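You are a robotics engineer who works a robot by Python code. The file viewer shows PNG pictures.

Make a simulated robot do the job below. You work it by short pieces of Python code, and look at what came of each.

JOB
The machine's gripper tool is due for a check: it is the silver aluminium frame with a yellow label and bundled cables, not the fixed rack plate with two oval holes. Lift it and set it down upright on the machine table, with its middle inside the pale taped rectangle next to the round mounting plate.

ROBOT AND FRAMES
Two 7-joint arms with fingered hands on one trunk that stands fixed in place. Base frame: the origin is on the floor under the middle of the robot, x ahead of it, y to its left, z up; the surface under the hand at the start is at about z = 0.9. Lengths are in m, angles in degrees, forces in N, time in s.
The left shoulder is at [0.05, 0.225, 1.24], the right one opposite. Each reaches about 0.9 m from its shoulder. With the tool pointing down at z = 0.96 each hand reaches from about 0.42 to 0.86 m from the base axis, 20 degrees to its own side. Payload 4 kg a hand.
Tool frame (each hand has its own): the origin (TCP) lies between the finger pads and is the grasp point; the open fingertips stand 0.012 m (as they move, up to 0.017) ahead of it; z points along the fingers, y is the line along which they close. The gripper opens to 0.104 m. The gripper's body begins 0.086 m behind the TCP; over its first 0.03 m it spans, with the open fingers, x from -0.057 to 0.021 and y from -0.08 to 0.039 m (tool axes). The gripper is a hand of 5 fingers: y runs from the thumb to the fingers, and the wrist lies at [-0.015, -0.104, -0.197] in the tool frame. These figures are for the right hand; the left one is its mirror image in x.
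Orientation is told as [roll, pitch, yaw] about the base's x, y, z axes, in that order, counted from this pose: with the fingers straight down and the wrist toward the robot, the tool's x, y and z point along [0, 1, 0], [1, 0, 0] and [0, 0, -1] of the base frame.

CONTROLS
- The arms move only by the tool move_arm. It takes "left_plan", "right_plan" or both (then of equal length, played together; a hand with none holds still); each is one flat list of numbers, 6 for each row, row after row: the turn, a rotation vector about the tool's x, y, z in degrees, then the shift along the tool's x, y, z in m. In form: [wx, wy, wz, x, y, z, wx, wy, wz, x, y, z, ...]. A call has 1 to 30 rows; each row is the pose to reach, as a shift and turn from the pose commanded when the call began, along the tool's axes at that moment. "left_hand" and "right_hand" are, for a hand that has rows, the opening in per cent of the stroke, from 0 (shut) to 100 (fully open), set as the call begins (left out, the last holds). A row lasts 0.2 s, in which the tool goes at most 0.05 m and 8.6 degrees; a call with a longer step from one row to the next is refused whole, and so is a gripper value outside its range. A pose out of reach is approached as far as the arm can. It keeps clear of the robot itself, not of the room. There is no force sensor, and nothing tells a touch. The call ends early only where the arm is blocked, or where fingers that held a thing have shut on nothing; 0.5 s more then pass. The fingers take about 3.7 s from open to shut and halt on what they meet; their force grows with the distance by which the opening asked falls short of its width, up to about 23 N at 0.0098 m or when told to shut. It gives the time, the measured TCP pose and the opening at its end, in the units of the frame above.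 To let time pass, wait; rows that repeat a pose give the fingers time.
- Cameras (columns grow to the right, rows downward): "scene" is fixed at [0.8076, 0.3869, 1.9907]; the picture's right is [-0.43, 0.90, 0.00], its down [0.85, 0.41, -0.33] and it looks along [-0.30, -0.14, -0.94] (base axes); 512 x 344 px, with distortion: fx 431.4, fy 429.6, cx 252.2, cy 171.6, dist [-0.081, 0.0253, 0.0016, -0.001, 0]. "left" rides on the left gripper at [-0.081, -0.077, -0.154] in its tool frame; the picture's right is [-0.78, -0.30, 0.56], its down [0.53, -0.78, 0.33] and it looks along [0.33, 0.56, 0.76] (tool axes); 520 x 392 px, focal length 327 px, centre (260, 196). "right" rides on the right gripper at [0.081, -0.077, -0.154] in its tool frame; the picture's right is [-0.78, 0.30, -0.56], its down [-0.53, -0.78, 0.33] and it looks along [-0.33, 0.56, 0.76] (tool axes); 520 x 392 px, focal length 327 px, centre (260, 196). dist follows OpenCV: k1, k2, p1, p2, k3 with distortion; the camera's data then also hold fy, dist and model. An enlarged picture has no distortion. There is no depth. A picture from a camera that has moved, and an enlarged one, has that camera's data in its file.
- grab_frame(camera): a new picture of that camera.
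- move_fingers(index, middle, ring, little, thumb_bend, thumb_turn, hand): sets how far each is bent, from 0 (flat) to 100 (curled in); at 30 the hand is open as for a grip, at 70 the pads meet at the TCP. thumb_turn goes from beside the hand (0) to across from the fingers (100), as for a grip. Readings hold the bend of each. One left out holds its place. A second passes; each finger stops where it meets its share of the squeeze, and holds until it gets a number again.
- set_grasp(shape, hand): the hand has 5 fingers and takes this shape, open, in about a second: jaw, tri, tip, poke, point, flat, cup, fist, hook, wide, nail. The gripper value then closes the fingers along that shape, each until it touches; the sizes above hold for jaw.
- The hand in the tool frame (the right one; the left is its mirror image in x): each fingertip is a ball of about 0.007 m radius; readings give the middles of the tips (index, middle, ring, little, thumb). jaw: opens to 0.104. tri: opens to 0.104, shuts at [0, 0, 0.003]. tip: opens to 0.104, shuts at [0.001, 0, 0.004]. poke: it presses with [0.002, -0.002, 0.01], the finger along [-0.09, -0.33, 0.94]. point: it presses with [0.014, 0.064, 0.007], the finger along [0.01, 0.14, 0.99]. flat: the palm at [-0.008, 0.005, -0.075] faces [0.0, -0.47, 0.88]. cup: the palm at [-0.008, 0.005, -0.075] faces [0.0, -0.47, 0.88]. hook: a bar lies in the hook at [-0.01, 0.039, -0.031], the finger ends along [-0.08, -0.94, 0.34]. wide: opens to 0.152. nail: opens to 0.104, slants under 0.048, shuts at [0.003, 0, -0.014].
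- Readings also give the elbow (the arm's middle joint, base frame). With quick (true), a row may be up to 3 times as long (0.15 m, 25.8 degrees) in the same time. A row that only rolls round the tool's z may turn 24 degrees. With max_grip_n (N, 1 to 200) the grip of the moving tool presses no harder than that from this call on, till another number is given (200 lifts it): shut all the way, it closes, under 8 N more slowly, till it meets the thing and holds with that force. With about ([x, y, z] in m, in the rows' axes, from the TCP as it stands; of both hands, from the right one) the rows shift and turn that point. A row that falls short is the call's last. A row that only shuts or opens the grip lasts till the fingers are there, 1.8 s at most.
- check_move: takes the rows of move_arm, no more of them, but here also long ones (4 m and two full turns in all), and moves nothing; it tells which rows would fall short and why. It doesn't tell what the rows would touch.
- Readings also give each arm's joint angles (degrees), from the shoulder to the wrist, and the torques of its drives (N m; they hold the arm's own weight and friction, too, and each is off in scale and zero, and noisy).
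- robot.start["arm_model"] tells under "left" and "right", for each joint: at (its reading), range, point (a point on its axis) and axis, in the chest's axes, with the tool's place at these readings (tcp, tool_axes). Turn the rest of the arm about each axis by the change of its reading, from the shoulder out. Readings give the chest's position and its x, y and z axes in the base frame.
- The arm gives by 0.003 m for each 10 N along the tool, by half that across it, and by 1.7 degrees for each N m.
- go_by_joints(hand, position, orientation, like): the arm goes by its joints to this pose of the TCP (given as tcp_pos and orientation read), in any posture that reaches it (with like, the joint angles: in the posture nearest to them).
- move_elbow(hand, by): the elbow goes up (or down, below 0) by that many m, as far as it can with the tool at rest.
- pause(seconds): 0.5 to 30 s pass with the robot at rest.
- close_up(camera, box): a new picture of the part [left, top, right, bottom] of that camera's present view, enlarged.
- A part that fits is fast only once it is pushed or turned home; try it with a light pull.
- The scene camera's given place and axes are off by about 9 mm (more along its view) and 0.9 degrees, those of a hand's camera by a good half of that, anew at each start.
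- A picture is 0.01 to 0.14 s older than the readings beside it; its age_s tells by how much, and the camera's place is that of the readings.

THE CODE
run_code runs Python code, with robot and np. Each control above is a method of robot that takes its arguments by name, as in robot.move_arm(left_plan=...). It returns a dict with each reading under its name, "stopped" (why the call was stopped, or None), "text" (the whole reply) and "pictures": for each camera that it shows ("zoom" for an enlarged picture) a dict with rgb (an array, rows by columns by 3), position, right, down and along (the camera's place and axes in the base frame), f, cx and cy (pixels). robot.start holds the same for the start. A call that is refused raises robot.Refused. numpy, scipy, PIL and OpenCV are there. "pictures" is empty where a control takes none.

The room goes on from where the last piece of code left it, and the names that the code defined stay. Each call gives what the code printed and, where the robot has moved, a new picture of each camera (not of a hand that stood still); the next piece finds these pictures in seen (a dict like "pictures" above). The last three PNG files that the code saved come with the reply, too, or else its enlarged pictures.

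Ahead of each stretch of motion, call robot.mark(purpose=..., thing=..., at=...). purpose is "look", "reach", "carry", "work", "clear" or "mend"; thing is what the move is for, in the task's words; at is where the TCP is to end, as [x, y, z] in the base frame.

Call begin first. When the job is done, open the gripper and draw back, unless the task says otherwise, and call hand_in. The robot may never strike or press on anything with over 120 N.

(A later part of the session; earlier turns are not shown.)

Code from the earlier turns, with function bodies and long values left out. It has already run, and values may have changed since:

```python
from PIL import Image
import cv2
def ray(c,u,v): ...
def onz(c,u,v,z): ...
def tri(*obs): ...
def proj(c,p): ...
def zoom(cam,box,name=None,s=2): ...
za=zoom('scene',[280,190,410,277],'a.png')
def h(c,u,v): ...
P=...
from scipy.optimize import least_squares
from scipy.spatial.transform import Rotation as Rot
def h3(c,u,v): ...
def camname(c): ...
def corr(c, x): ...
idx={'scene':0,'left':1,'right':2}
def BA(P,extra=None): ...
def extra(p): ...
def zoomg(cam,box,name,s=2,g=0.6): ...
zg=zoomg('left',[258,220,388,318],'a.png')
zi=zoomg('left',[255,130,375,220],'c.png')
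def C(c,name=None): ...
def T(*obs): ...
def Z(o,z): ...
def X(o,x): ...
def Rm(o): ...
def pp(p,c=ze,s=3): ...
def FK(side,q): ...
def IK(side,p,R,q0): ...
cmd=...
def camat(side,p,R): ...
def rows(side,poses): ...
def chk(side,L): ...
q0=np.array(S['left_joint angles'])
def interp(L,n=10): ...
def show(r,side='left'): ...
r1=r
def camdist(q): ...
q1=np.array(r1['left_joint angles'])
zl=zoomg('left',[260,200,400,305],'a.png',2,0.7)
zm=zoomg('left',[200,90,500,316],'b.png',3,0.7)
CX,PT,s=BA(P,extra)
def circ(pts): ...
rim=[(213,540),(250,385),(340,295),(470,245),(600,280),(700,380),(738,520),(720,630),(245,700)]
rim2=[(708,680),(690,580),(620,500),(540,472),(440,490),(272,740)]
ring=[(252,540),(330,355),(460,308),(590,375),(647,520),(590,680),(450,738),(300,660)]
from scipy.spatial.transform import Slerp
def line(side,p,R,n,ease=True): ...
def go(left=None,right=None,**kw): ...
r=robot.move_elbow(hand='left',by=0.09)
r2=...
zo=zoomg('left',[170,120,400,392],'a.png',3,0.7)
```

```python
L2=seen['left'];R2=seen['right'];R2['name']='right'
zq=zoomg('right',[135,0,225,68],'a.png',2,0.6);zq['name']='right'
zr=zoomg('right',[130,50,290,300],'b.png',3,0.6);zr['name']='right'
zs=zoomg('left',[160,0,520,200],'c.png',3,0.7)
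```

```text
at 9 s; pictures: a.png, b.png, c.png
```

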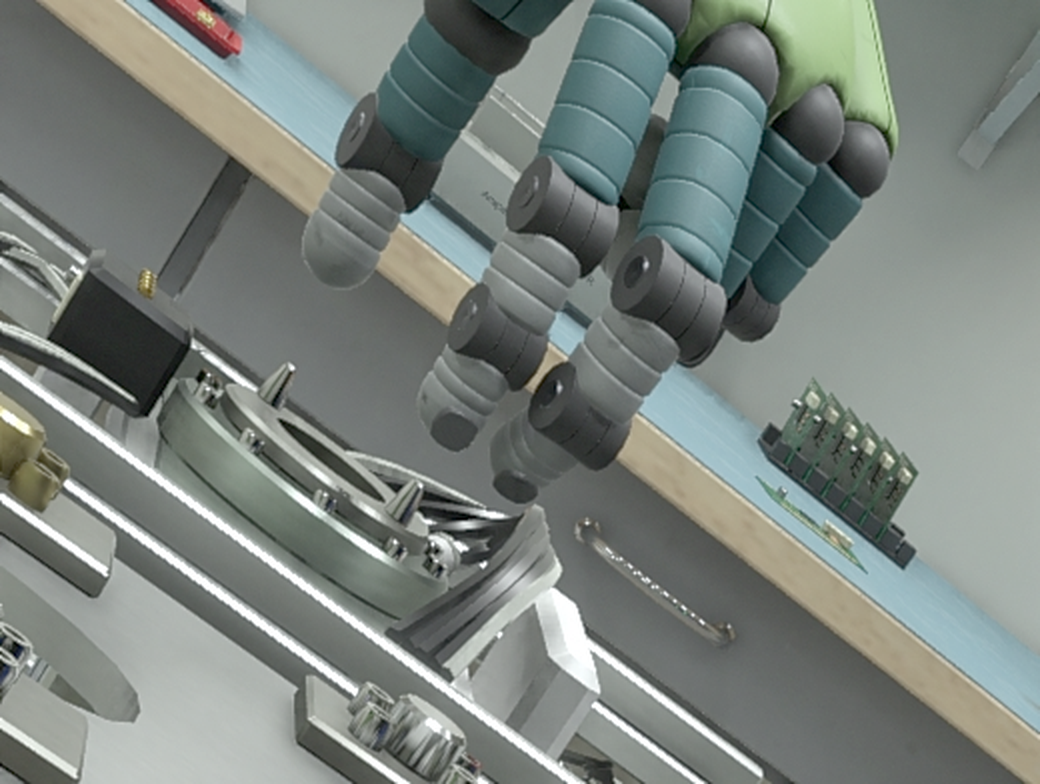

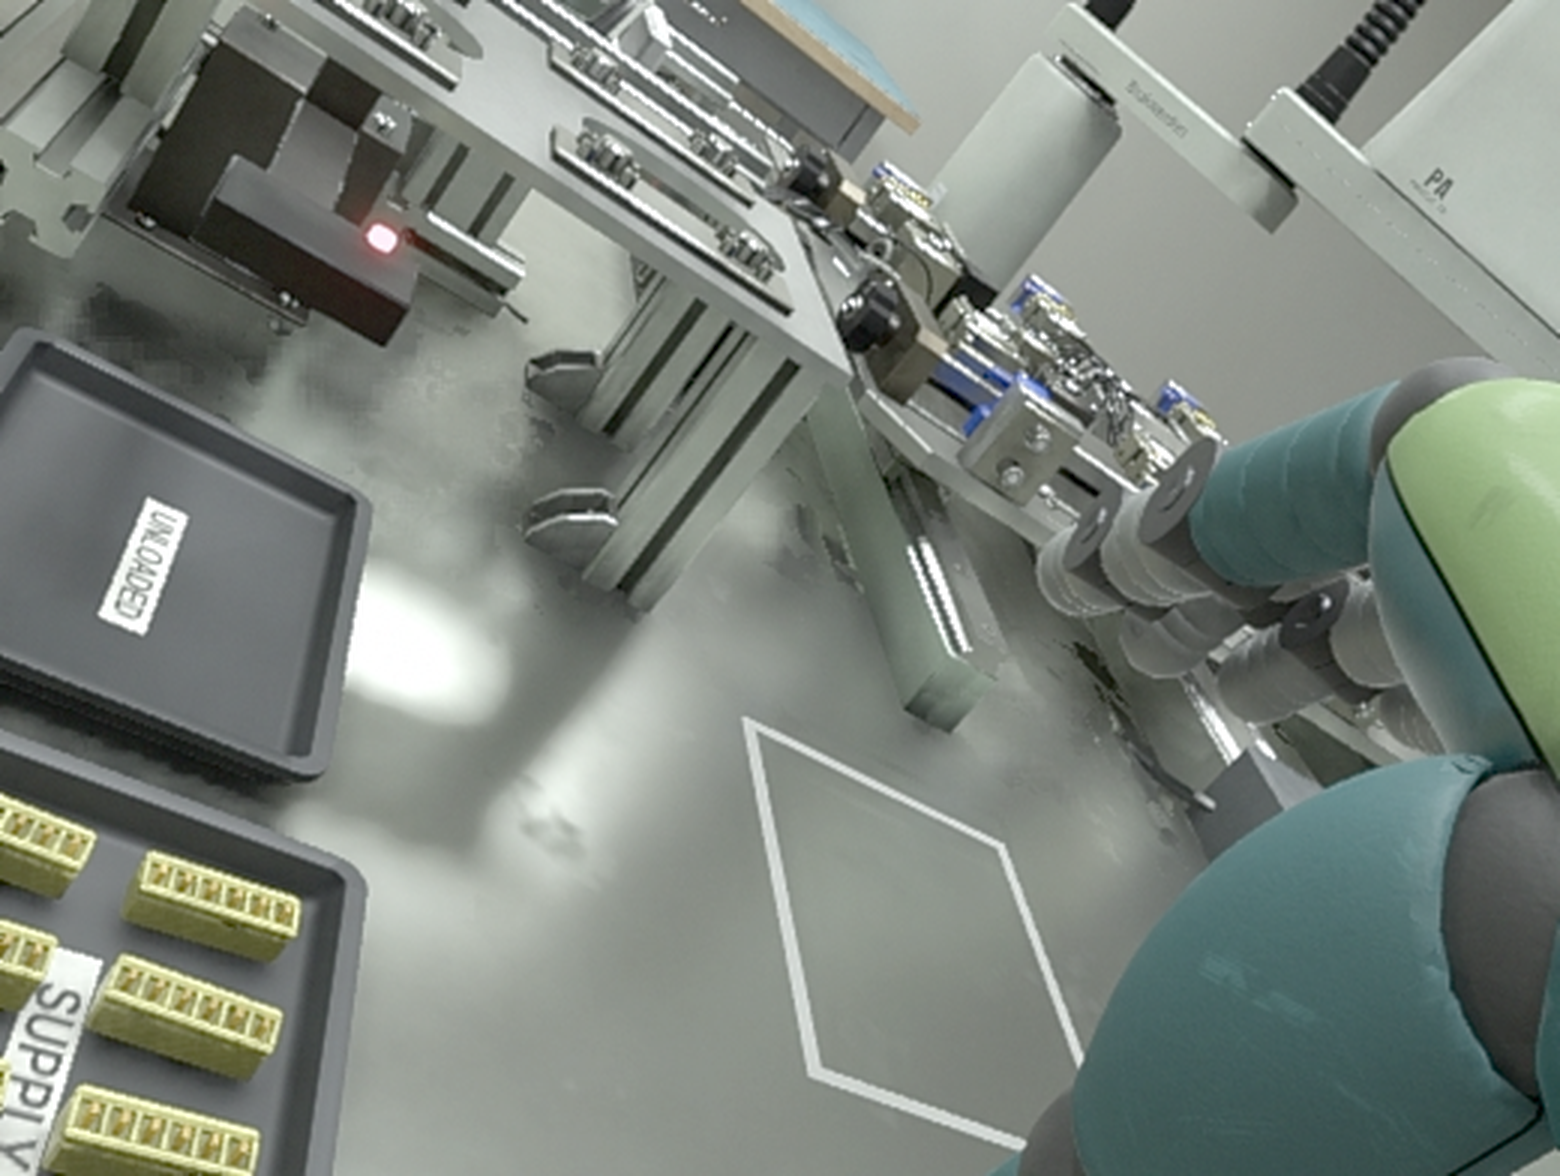

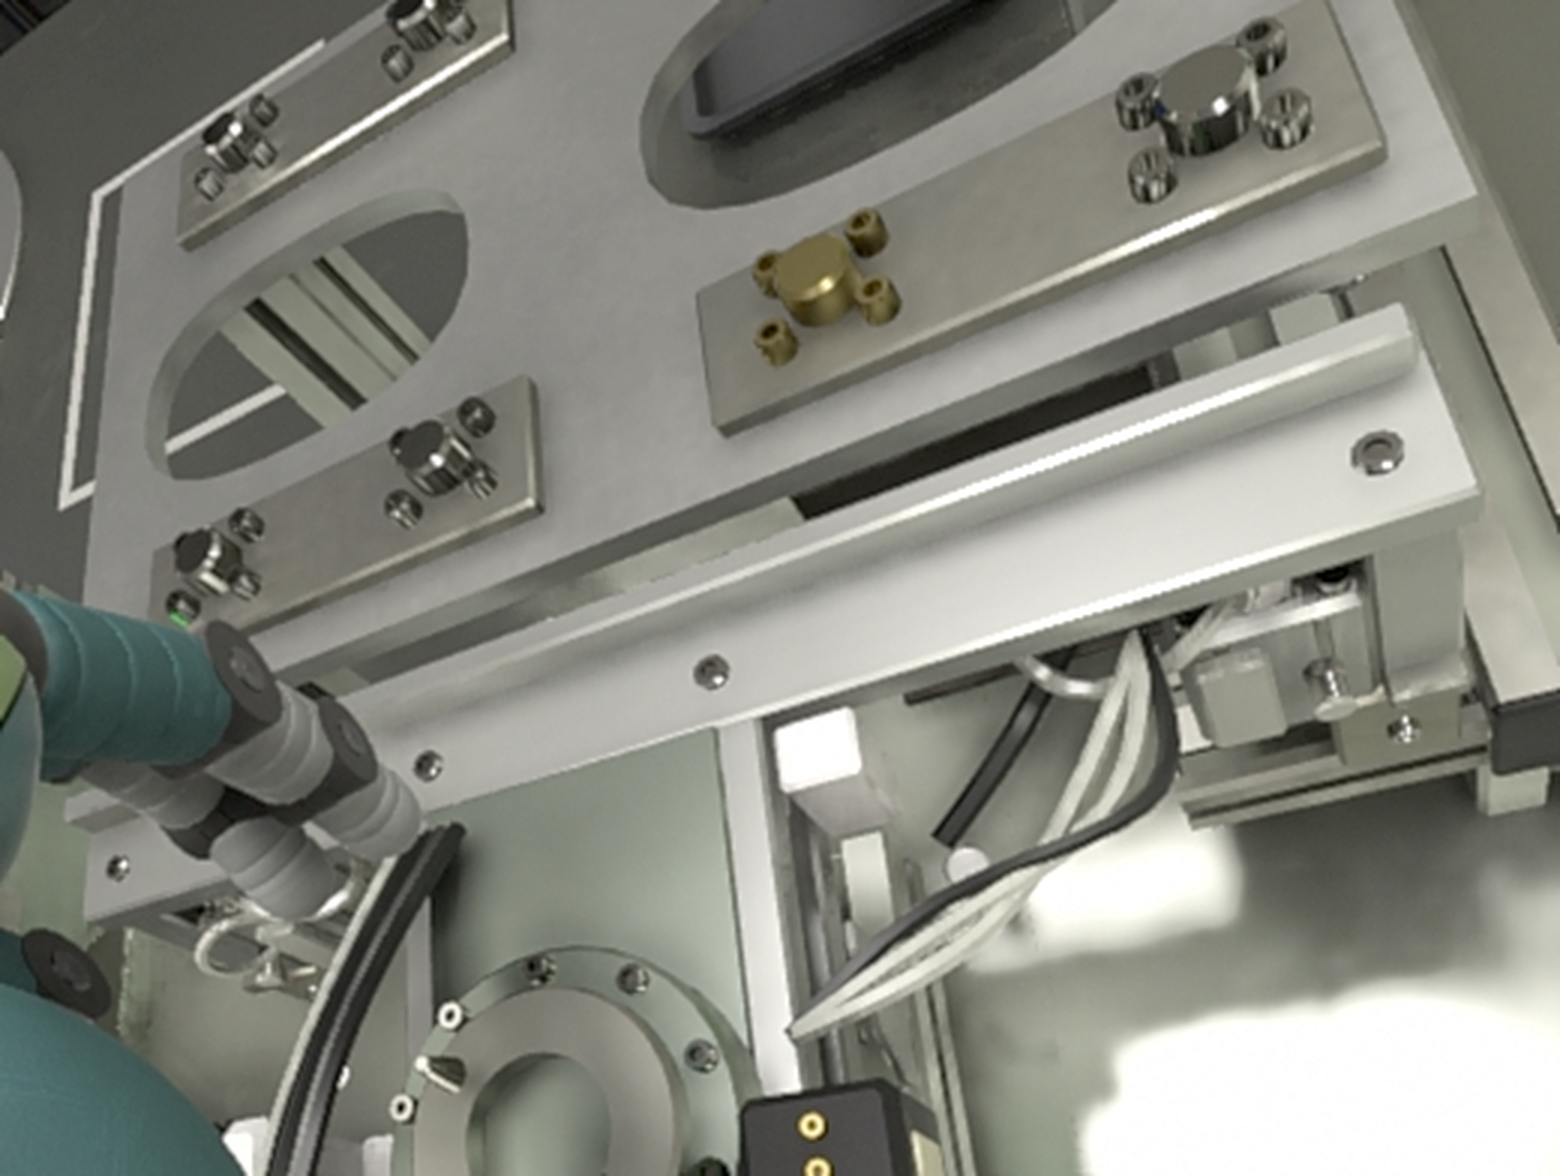

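```python
for k,o in dict(rR_s2=(949,152),rR_s3=(666,244),rR_s4=(357,347),flange=(778,616),c1=(1049,603),c4=(1067,743),fs_a=(938,535),fs_b=(640,691),fs_c=(948,651),fs_d=(777,447),fs_e=(688,494),fs_f=(639,586),blockR=(1055,229),blockL=(1176,1058),plNR=(952,208)).items(): P[k].append(h3(zo,*o))
for k,o in dict(rR_s1=(1378,451),pinL4=(1204,80),pinL3=(811,264),pinL2=(420,442),pinL1=(193,548),pinR1=(220,129),t4=(92,195),t3=(59,510),rack_fr=(124,182)).items(): P[k].append(h3(zs,*o))
for k,o in dict(t2=(742,716),t3=(1004,845),t1=(808,1078),rack_fr=(850,373)).items(): P[k].append(h3(zr,*o))
P['pinA']=[h(zl,266,424),h3(zo,660,545),h(zq,415,484),h(zi,517,539)]
P['pinB']=[h(zl,556,595),h3(zo,835,677),h(zq,291,367),h(zg,298,10)]
P['idx']=[h(zq,450,416),h3(zo,625,300)]
P['mid']=[h(zq,521,467),h3(zo,535,365)]
P['thb']=[h(zq,337,254),h3(zo,792,957)]
p2=np.array(r2['left_tcp_pos']);Rt2=Rm(r2['left_orientation']);ft=np.array(r2['left_fingertips'])
def vkey(c): return tuple(np.round(c['position'],3))
def BA2(P,extra):
    keys=list(P);views=sorted({vkey(c) for v in P.values() for c,_,_ in v if camname(c)!='scene'})
    n=18+6*len(views)
    x0=np.concatenate([np.zeros(n)]+[tri(*P[k])[0] for k in keys])
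    sig=np.concatenate([[np.radians(.55)]*3,[.005,.005,.008]]+[[np.radians(.3)]*3,[.003,.003,.004]]*2+[[np.radians(.15)]*3,[.0007]*3]*len(views))
    obs=[(i,c,u,v,idx[camname(c)],(3+views.index(vkey(c))) if camname(c)!='scene' else None,3.0 if k in('idx','mid','thb') else 0.7*max(1,c['f']/900)) for i,k in enumerate(keys) for c,u,v in P[k]]
    def f(x):
        r=list(x[:n]/sig);cache={}
        for i,c,u,v,j,jv,sg in obs:
            if id(c) not in cache: cache[id(c)]=corr(c,x[6*j:6*j+6]+(x[6*jv:6*jv+6] if jv else 0))
            r+=list((proj(cache[id(c)],x[n+3*i:n+3*i+3])-[u,v])/sg)
        r+=list(extra({k:x[n+3*i:n+3*i+3] for i,k in enumerate(keys)}))
        return np.array(r)
    s=least_squares(f,x0,x_scale=0.01,loss='soft_l1',f_scale=2)
    return s.x[:18].reshape(3,6),{v:s.x[18+6*i:24+6*i] for i,v in enumerate(views)},{k:s.x[n+3*i:n+3*i+3] for i,k in enumerate(keys)},s
def extra2(p):
    r=extra(p)
    for k,i in (('idx',0),('mid',1),('thb',4)): r+=list((p[k]-(p2+Rt2@ft[i]))/0.002)
    return r
CX,VX,PT,s=BA2(P,extra2)
def C(c,name=None): return corr(c,CX[idx[name or camname(c)]]+VX.get(vkey(c),0))
print(np.degrees(CX[:,:3]),CX[:,3:],s.cost,VX)
for k,v in PT.items(): print(k,v,'tool',Rt2.T@(v-p2))
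rim3=[(630,640),(660,520),(720,452),(810,425),(900,455),(965,540),(978,640),(940,750),(870,812),(790,830),(710,808),(650,730)]
for z in (1.046,1.048,1.05,1.052,1.054): print(z,circ([Z(h(zl,*o),z) for o in rim]),circ([Z(h(zi,*o),z) for o in rim2]),circ([Z(h3(zo,*o),z) for o in rim3]))
def Y(o,y):
    oo,d=ray(C(o[0]),o[1],o[2]); return oo+d*(y-oo[1])/d[1]
print(Y(h(zq,285,508),0.477),Y(h(zq,262,541),0.477))
```

```text
[[ 0.0338  0.6489 -0.0627]
 [ 0.1194 -0.0711  0.3471]
 [-0.3719 -0.2361 -0.5804]] [[ 0.0009 -0.0045  0.0057]
 [ 0.0029 -0.0004 -0.0048]
 [ 0.0012  0.0005 -0.009 ]] 38.544514891689545 {(np.float64(0.419), np.float64(0.365), np.float64(1.368)): array([ 0.0007, -0.0009,  0.002 , -0.    , -0.0001, -0.0007]), (np.float64(0.43), np.float64(-0.377), np.float64(1.182)): array([ 0.001 ,  0.0002, -0.0015,  0.0003, -0.    ,  0.0001]), (np.float64(0.446), np.float64(0.557), np.float64(1.246)): array([ 0.0006,  0.0001, -0.0009, -0.    ,  0.    , -0.0002]), (np.float64(0.448), np.float64(0.567), np.float64(1.306)): array([-0.0007,  0.0005,  0.0003,  0.0002,  0.0001,  0.0008]), (np.float64(0.463), np.float64(0.045), np.float64(1.35)): array([-0.0026, -0.0012, -0.0003, -0.0002,  0.    , -0.0003])}
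rR_s2 [0.5129 0.4281 1.0449] tool [-0.0567  0.0666  0.0482]
rR_s3 [0.5724 0.4261 1.0451] tool [-0.0008  0.0871  0.048 ]
rL_s2 [0.5185 0.5984 1.0448] tool [ 0.0018 -0.0934  0.0489]
rL_s3 [0.5782 0.5964 1.045 ] tool [ 0.058  -0.0729  0.0487]
rL_s4 [0.6629 0.5933 1.0449] tool [ 0.1374 -0.0435  0.0486]
rR_s1 [0.4132 0.4313 1.0452] tool [-0.1504  0.0324  0.0481]
rR_s4 [0.657  0.4232 1.0446] tool [0.0787 0.1163 0.0484]
flange [0.5452 0.5068 1.0606] tool [-0.0014  0.0018  0.0328]
c1 [0.5006 0.5142 1.0667] tool [-0.0415 -0.0192  0.0268]
c4 [0.5011 0.532  1.0669] tool [-0.0354 -0.0359  0.0267]
blockR [0.4982 0.4468 1.0409] tool [-0.0648  0.0442  0.0524]
blockL [0.5019 0.569  1.0418] tool [-0.0231 -0.0707  0.0519]
ductR [0.6065 0.4952 1.0601] tool [0.0532 0.032  0.0332]
ductL [0.6088 0.5644 1.0577] tool [ 0.077  -0.0329  0.0358]
fs_a [0.5185 0.4992 1.0588] tool [-0.0292  0.0008  0.0346]
fs_b [0.5721 0.5143 1.059 ] tool [0.0265 0.0031 0.0344]
rack_fr [0.6747 0.1861 1.0404] tool [0.0214 0.347  0.0518]
pinR1 [0.6209 0.2205 1.0561] tool [-0.0189  0.2975  0.0363]
pinR2 [0.5582 0.2224 1.0553] tool [-0.0779  0.2761  0.0371]
rack_fl [0.6813 0.3841 1.0412] tool [0.0895 0.161  0.0516]
pinL1 [0.6254 0.3569 1.0564] tool [0.0279 0.1694 0.0364]
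pinL2 [0.5626 0.359  1.0565] tool [-0.031   0.1477  0.0364]
pinL3 [0.4797 0.3621 1.0561] tool [-0.1088  0.1189  0.0369]
pinL4 [0.4169 0.3642 1.056 ] tool [-0.1679  0.0973  0.0371]
t1 [ 0.7028 -0.0595  0.902 ] tool [-0.0285  0.5897  0.1893]
t2 [0.7089 0.1392 0.9026] tool [0.0393 0.4027 0.1894]
t3 [0.8575 0.1347 0.9031] tool [0.179  0.4534 0.1887]
t4 [ 0.851  -0.0637  0.9034] tool [0.1109 0.6399 0.1878]
plNR [0.5135 0.4392 1.045 ] tool [-0.0526  0.0563  0.0482]
plFR [0.5723 0.4368 1.0459] tool [0.0025 0.0768 0.0473]
fs_c [0.519  0.5163 1.0589] tool [-0.0234 -0.0153  0.0346]
fs_d [0.5443 0.479  1.0586] tool [-0.0109  0.028   0.0347]
fs_e [0.5608 0.4836 1.059 ] tool [0.0062 0.0288 0.0343]
fs_f [0.5714 0.4973 1.0588] tool [0.0205 0.0191 0.0345]
pinA [0.5601 0.4945 1.0695] tool [0.0089 0.0182 0.0238]
pinB [0.5311 0.5192 1.0695] tool [-0.011  -0.0144  0.024 ]
idx [0.5529 0.4606 1.0883] tool [-0.0085  0.0481  0.0049]
mid [0.5701 0.4668 1.0886] tool [0.0098 0.0475 0.0046]
thb [0.531 0.555 1.09 ] tool [ 0.0002 -0.0484  0.0036]
1.046 (array([0.5497, 0.5043, 0.0324]), np.float64(0.0007)) (array([0.5496, 0.5115, 0.0319]), np.float64(0.0002)) (array([0.5508, 0.5037, 0.0328]), np.float64(0.0009))
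1.048 (array([0.5489, 0.5048, 0.0322]), np.float64(0.0007)) (array([0.5488, 0.5105, 0.0317]), np.float64(0.0002)) (array([0.5497, 0.5042, 0.0325]), np.float64(0.0009))
1.05 (array([0.5481, 0.5053, 0.0319]), np.float64(0.0007)) (array([0.548 , 0.5096, 0.0315]), np.float64(0.0002)) (array([0.5486, 0.5048, 0.0322]), np.float64(0.0009))
1.052 (array([0.5472, 0.5058, 0.0317]), np.float64(0.0007)) (array([0.5472, 0.5086, 0.0313]), np.float64(0.0002)) (array([0.5475, 0.5053, 0.0319]), np.float64(0.0009))
1.054 (array([0.5464, 0.5063, 0.0314]), np.float64(0.0006)) (array([0.5464, 0.5077, 0.0311]), np.float64(0.0002)) (array([0.5464, 0.5058, 0.0315]), np.float64(0.0009))
[0.5391 0.477  1.0519] [0.5387 0.477  1.0437]
at 9 s; pictures: none, as the robot has not moved
```

```python
def topview(c,z,cx=0.545,cy=0.507,half=0.06,n=700,g=0.7):
    cc=C(c);u,v=np.meshgrid(np.arange(n),np.arange(n))
    Xw=cx+half-v*2*half/n;Yw=cy+half-u*2*half/n
    q=np.stack([Xw,Yw,np.full_like(Xw,z)],-1)-cc['position']
    mx=cc['cx']+cc['f']*(q@cc['right'])/(q@cc['along']);my=cc['cy']+cc['f']*(q@cc['down'])/(q@cc['along'])
    im=cv2.remap((255*(c['rgb']/255.)**g).astype(np.uint8),mx.astype(np.float32),my.astype(np.float32),cv2.INTER_CUBIC)
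    return im,(lambda p:(int((cy+half-p[1])*n/2/half),int((cx+half-p[0])*n/2/half))),n/2/half
ims=[]
pg=np.array([0.5428,0.507,1.056]);Rg=Rm((0,0,-72))
for c in (za,zo):
    im,f_,k=topview(c,1.053)
    for y,col in ((0.044,(255,0,0)),(0.038,(0,0,255))):
        for t in ([-0.009,y,0],[0.009,y,0],[0,-y,0]): cv2.circle(im,f_(pg+Rg@t),int(0.0075*k),col,2)
    cv2.circle(im,f_(PT['flange']),int(0.031*k),(0,255,0),1)
    ims.append(im)
Image.fromarray(np.hstack(ims)).save('a.png')
```

```text
at 9 s; pictures: a.png
```

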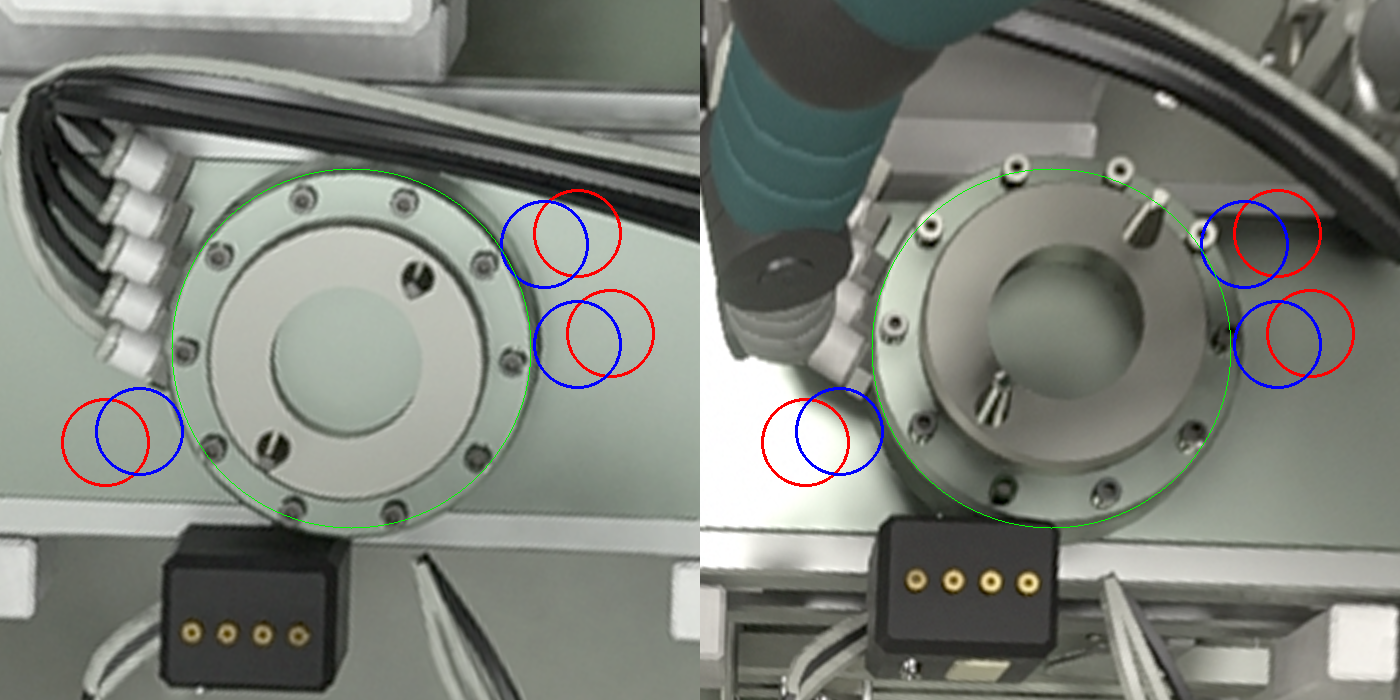

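```python
robot.mark(purpose='reach',thing="the machine's gripper tool (its round flange)",at=[0.543,0.5078,1.055])
r3=go(left=line('left',(0.543,0.5078,1.055),Rm((0,0,-74)),8),left_hand=71)
zo2=zoomg('left',[170,150,400,392],'a.png',3,0.7)
zq2=zoomg('right',[135,10,205,63],'b.png',2,0.6);zq2['name']='right'
```

```text
t 10.8 stopped None
  tcp_pos [0.542, 0.5089, 1.0559]
  orientation [0.2, 0.0, -74.0]
  grip_width 0.0702
  bend [42.0, 42.0, 95.0, 96.0, 43.0, 99.0]
  fingertips [[-0.008, 0.0432, 0.0041], [0.008, 0.044, 0.0036], [0.0252, -0.0068, -0.055], [0.036, -0.0077, -0.0622], [-0.0003, -0.0451, 0.0032]]
  joint angles [106.4, 65.6, -115.2, 57.5, 138.3, -82.5, -88.2]
  joint torques [13.79, -5.88, 8.0, -0.85, 0.9, 0.58, -0.09]
  elbow [0.2061, 0.5388, 1.2748]
at 11 s; pictures: scene, left, a.png, b.png
```

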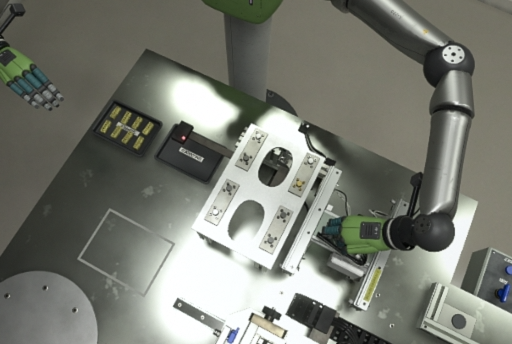

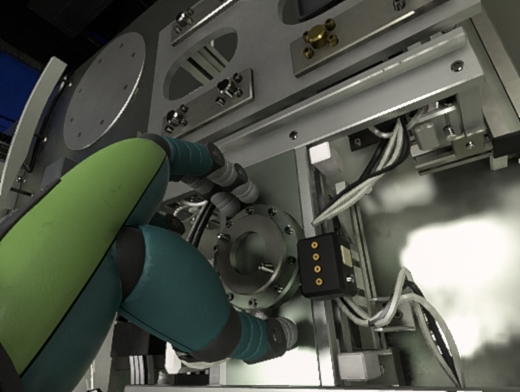

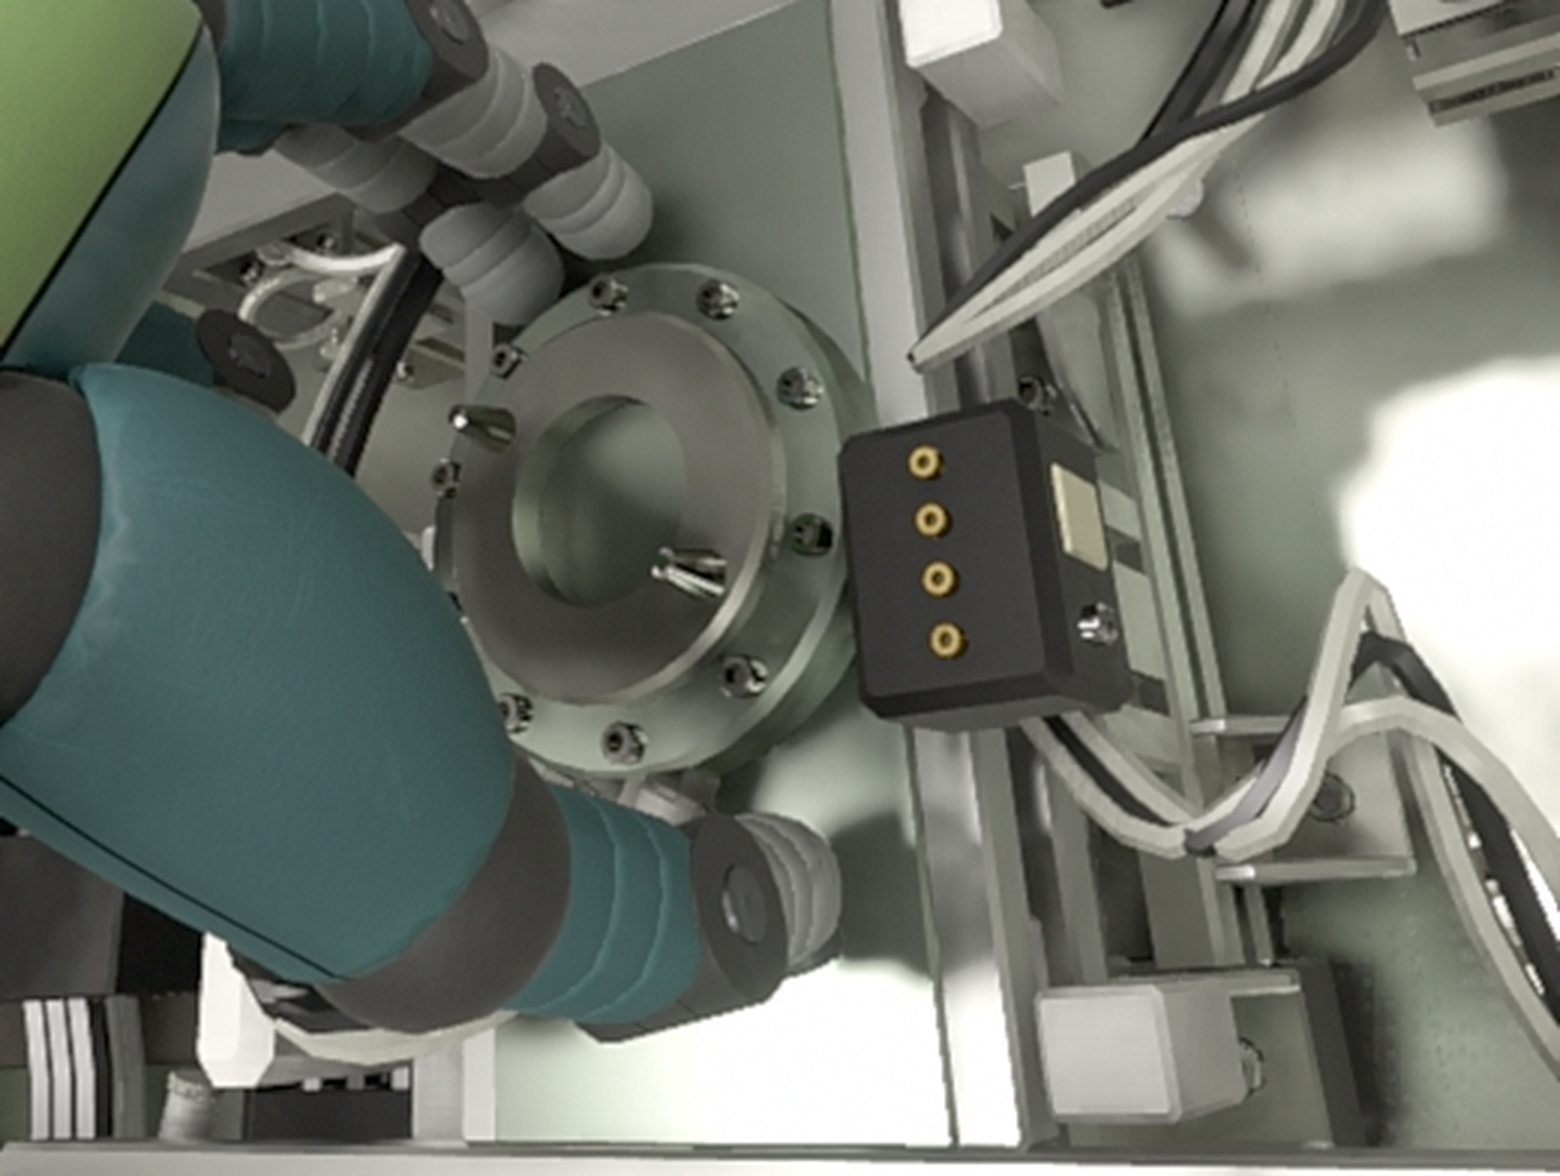

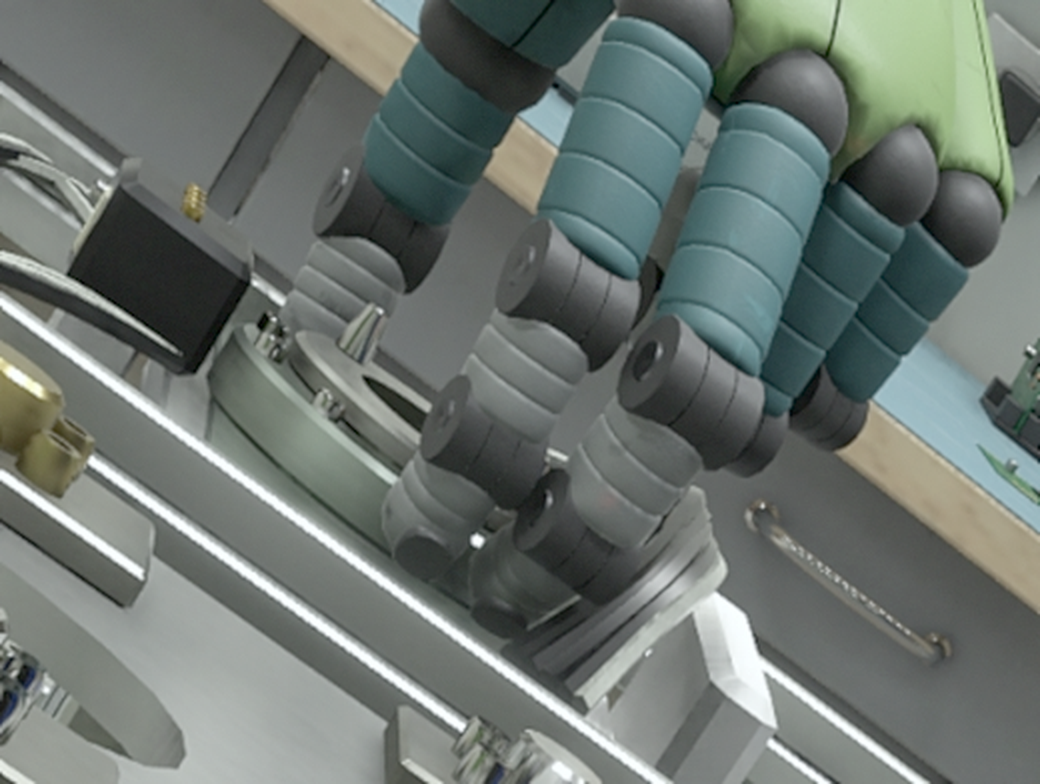

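```python
r4=go(left=[(np.array([0.5432,0.5065,1.0543]),Rm((0,0,-74)))]*6,left_hand=0)
zo3=zoomg('left',[170,150,400,392],'a.png',3,0.7)
zq3=zoomg('right',[135,10,205,63],'b.png',2,0.6);zq3['name']='right'
```

```text
t 12.4 stopped None
  tcp_pos [0.5418, 0.5055, 1.0554]
  orientation [0.1, 0.1, -73.9]
  grip_width 0.0525
  bend [49.0, 48.0, 100.0, 100.0, 53.0, 100.0]
  fingertips [[-0.0087, 0.0352, 0.0042], [0.0091, 0.0364, 0.0042], [0.0239, -0.006, -0.0621], [0.0358, -0.0074, -0.0676], [0.0, -0.0353, 0.0031]]
  joint angles [106.4, 65.7, -115.2, 58.1, 138.2, -82.0, -87.8]
  joint torques [14.23, -4.61, 7.75, -0.87, 0.67, 0.23, -0.1]
  elbow [0.2049, 0.5386, 1.2773]
at 12 s; pictures: scene, left, a.png, b.png
```

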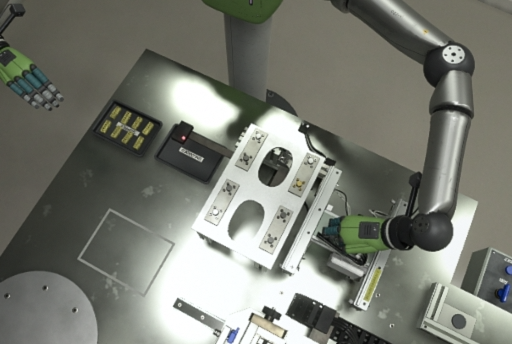

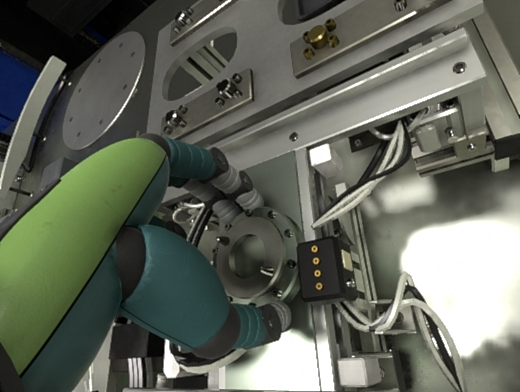

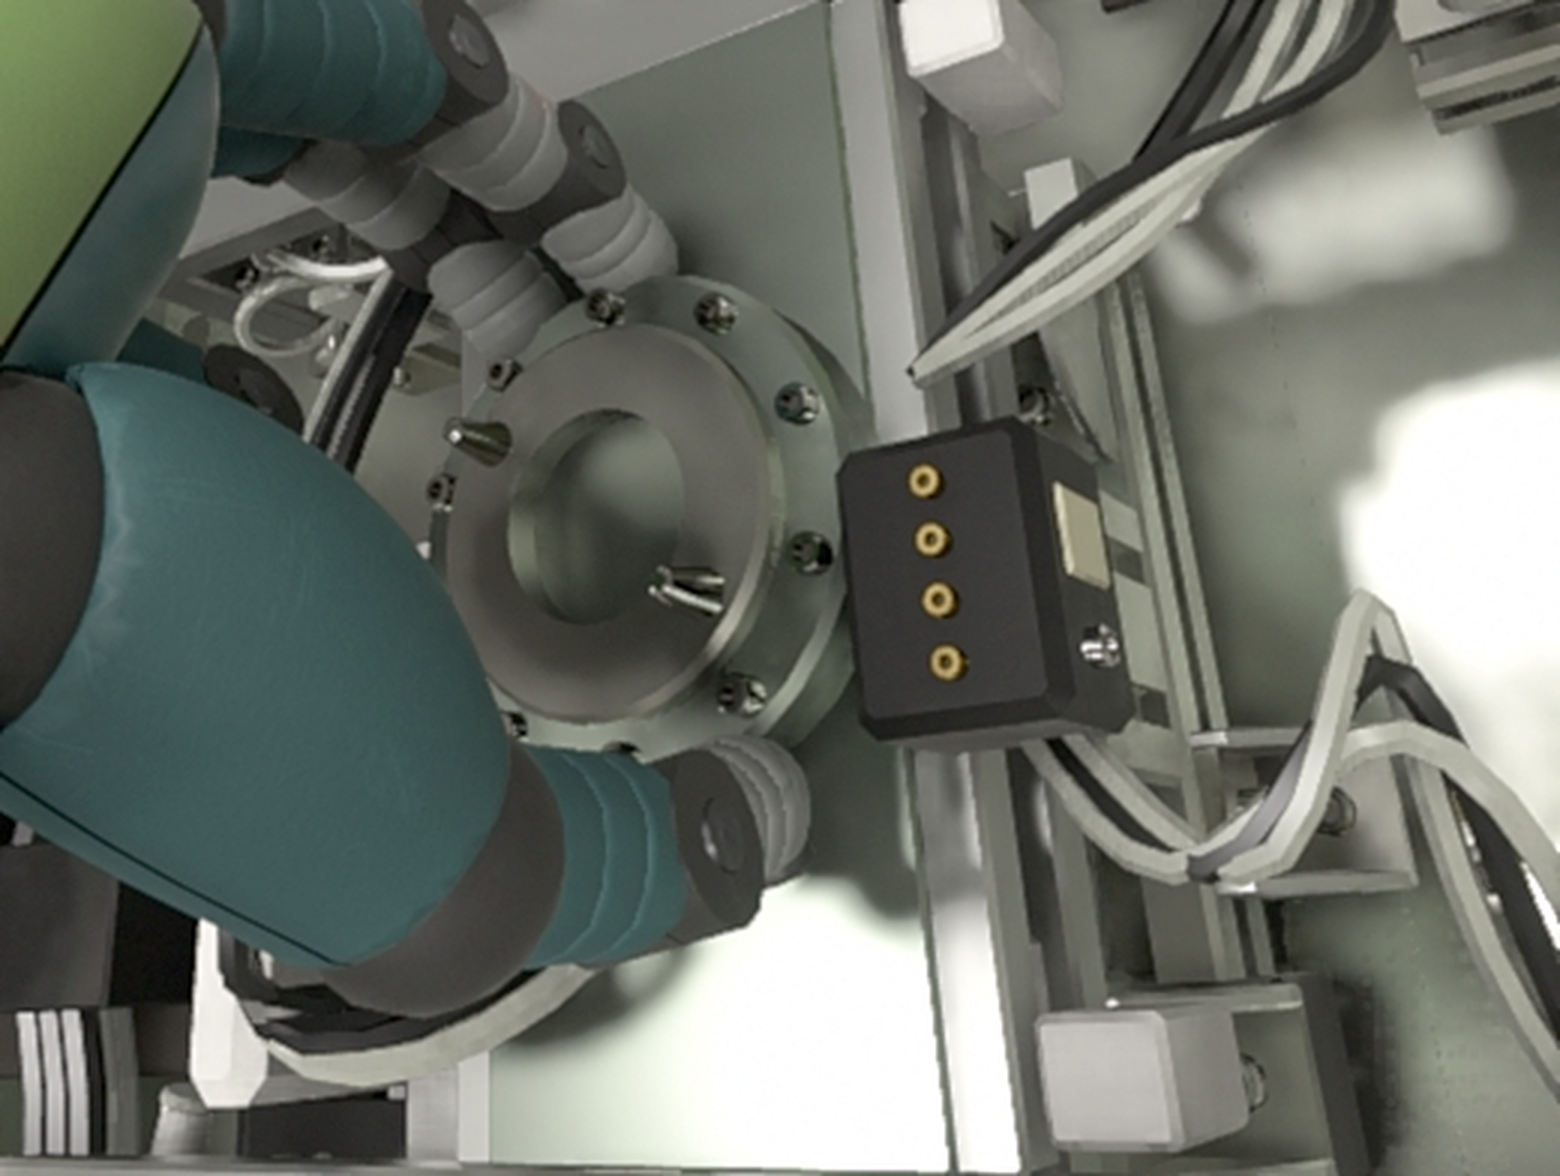

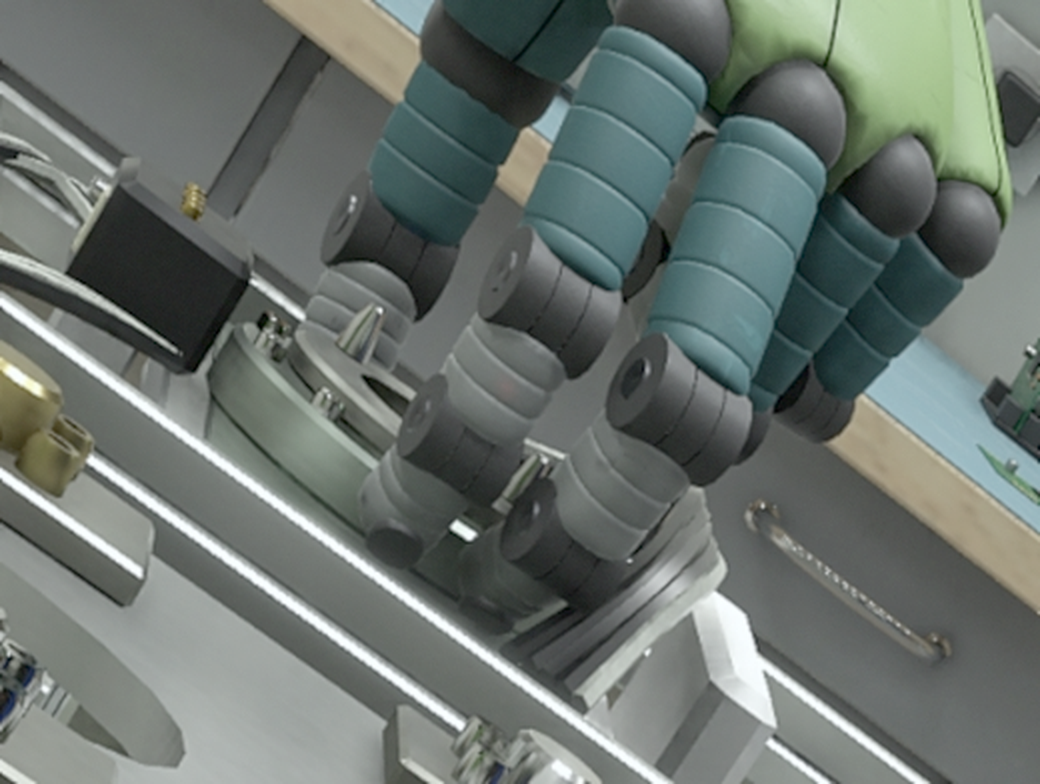

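```python
robot.mark(purpose='carry',thing="the machine's gripper tool",at=[0.77,0.035,1.055])
r5=go(left=line('left',(0.5432,0.5068,1.072),Rm((0,0,-74)),6))
zo4=zoomg('left',[170,150,400,392],'a.png',3,0.7)
zq4=zoomg('right',[60,0,280,166],'b.png',3,0.6);zq4['name']='right'
```

```text
t 14.6 stopped None
  tcp_pos [0.5437, 0.507, 1.0715]
  orientation [0.1, 0.1, -73.9]
  grip_width 0.0512
  bend [49.0, 48.0, 100.0, 100.0, 55.0, 100.0]
  fingertips [[-0.0087, 0.0352, 0.0042], [0.0091, 0.0364, 0.0042], [0.0242, -0.0036, -0.0668], [0.0374, -0.006, -0.071], [0.0, -0.0353, 0.0031]]
  joint angles [109.2, 65.3, -116.6, 57.9, 138.5, -83.3, -86.8]
  joint torques [20.17, -5.9, 11.64, -0.95, 1.86, -0.03, 0.06]
  elbow [0.2059, 0.5374, 1.2856]
at 15 s; pictures: scene, left, a.png, b.png
```

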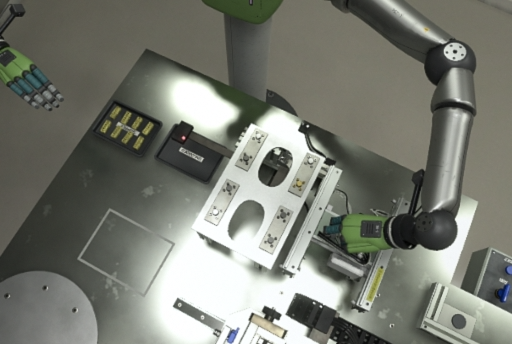

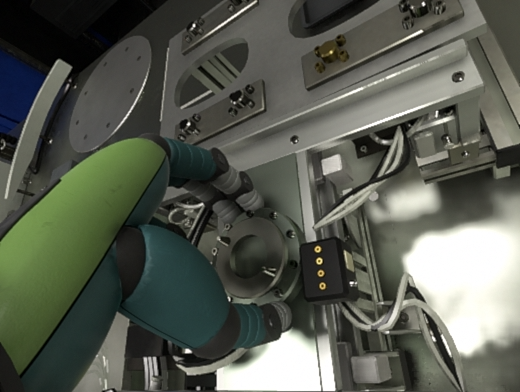

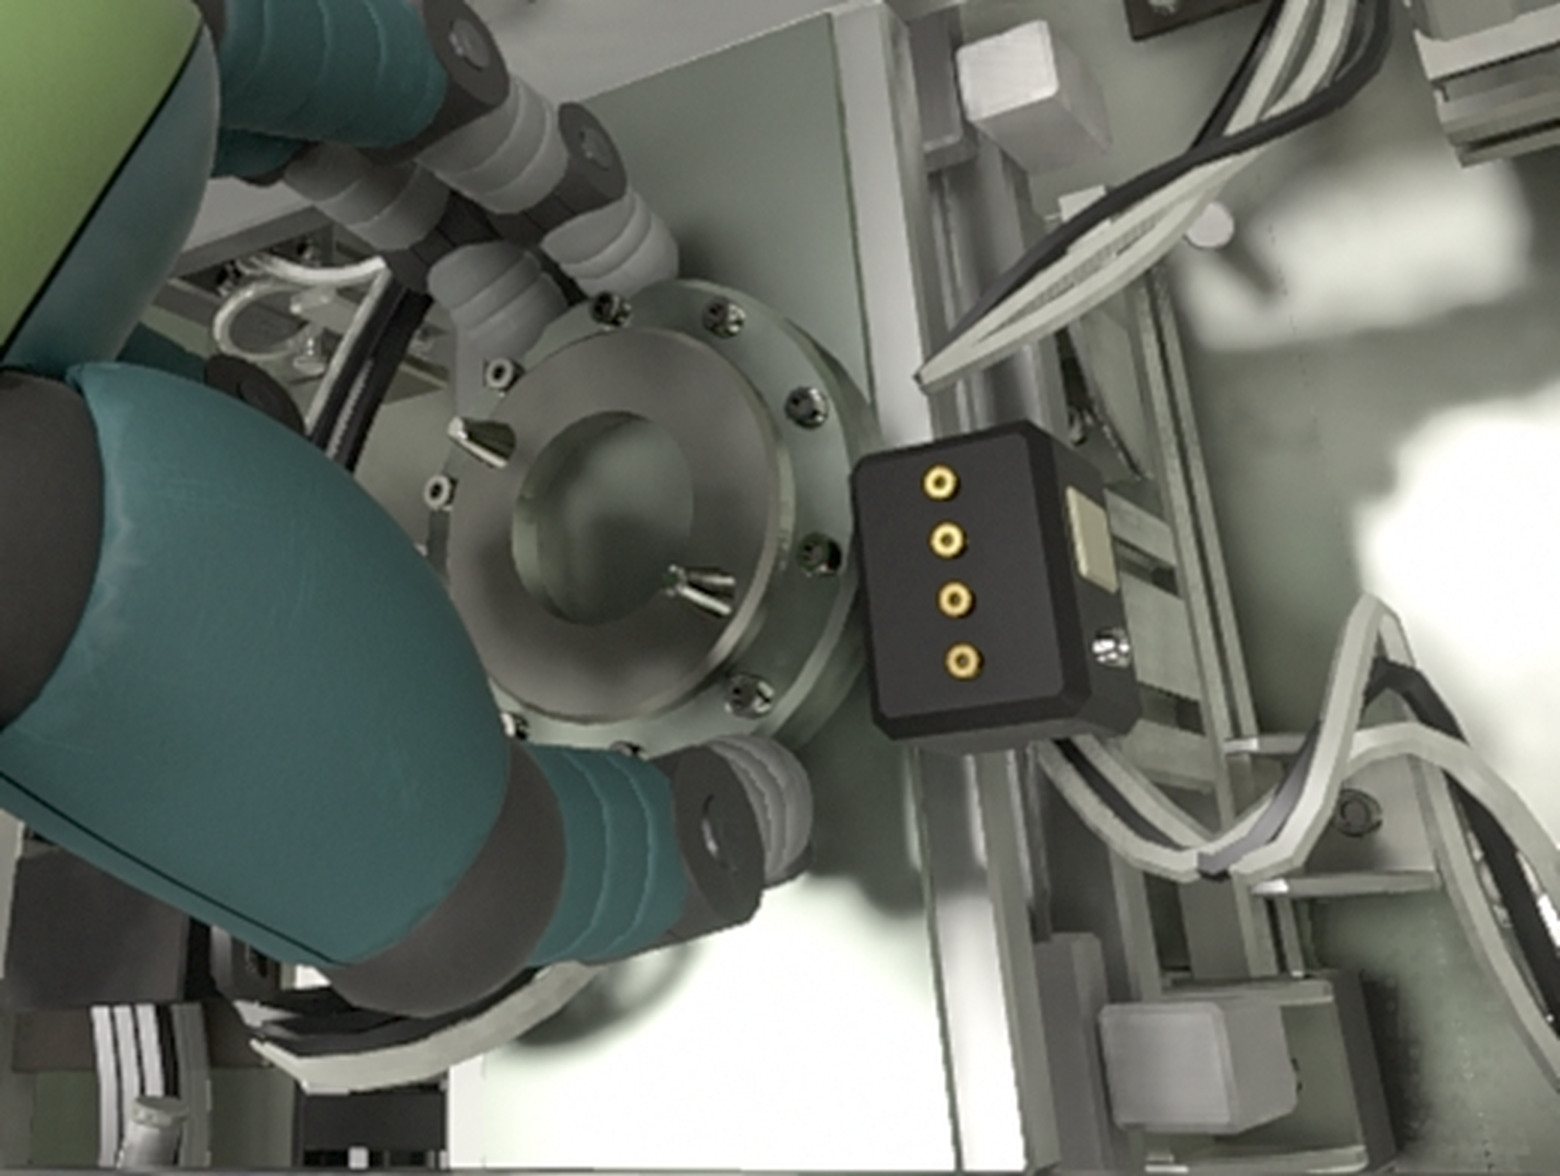

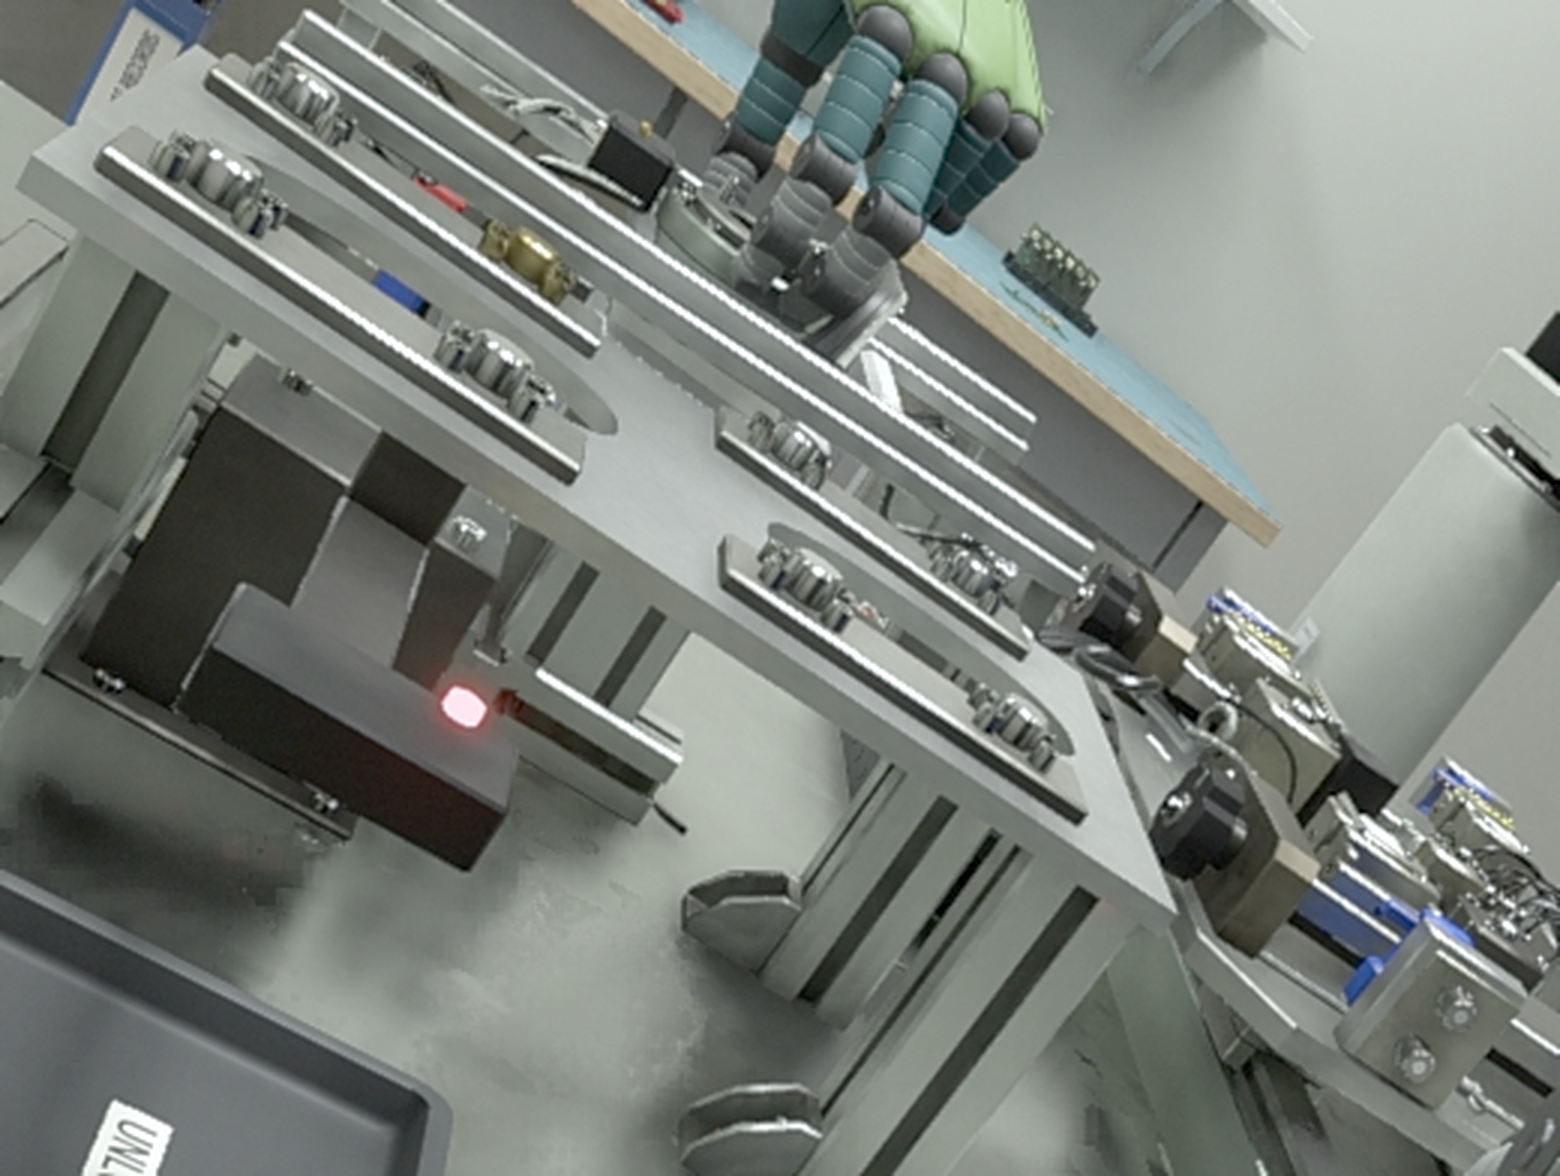

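```python
F0=PT['flange'].copy()
def pose(obs,x0=None):
    def f(x):
        R=Rot.from_rotvec(x[:3]).as_matrix()
        return np.concatenate([(proj(C(c),R@(PT[k]-F0)+x[3:])-[u,v])*min(1,600/c['f']) for k,(c,u,v) in obs])
    s=least_squares(f,np.r_[0,0,0,F0] if x0 is None else x0,x_scale=0.01)
    print('flange',s.x[3:],'rpy',Rot.from_rotvec(s.x[:3]).as_euler('xyz',degrees=True).round(1),'res',np.abs(s.fun).max().round(1));return s.x
zs4=zoomg('left',[160,0,520,200],'c.png',3,0.7)
zc4=zoom('scene',[275,160,415,315],'b.png')
x4=pose([(k,h3(zo3,*o)) for k,o in dict(c1=(924,480),c4=(946,662),fs_a=(794,402),fs_c=(806,552),fs_d=(602,307),fs_e=(500,372),fs_f=(437,490),flange=(596,517),plNR=(830,2)).items()]+[('rR_s1',(r4['pictures']['left'],459.5,67.5))] if 'left' in r4['pictures'] else [(k,h3(zo3,*o)) for k,o in dict(c1=(924,480),c4=(946,662),fs_a=(794,402),fs_c=(806,552),fs_d=(602,307),fs_e=(500,372),fs_f=(437,490),flange=(596,517),plNR=(830,2)).items()])
x5=pose([(k,h3(zo4,*o)) for k,o in dict(c1=(939,482),c4=(962,660),fs_a=(804,406),fs_c=(817,554),fs_d=(608,309),fs_e=(499,373),fs_f=(437,492),flange=(603,518),plNR=(830,14)).items()]+[('rR_s1',(seen['left'],458.5,76.5)),('rR_s2',(seen['left'],294,139.5))])
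```

```text
flange [0.5453 0.5065 1.0611] rpy [ 0.8  0.1 -0.1] res 0.8
flange [0.5457 0.5073 1.0763] rpy [ 0.8 -2.8  0.4] res 0.9
at 15 s; pictures: c.png, b.png
```

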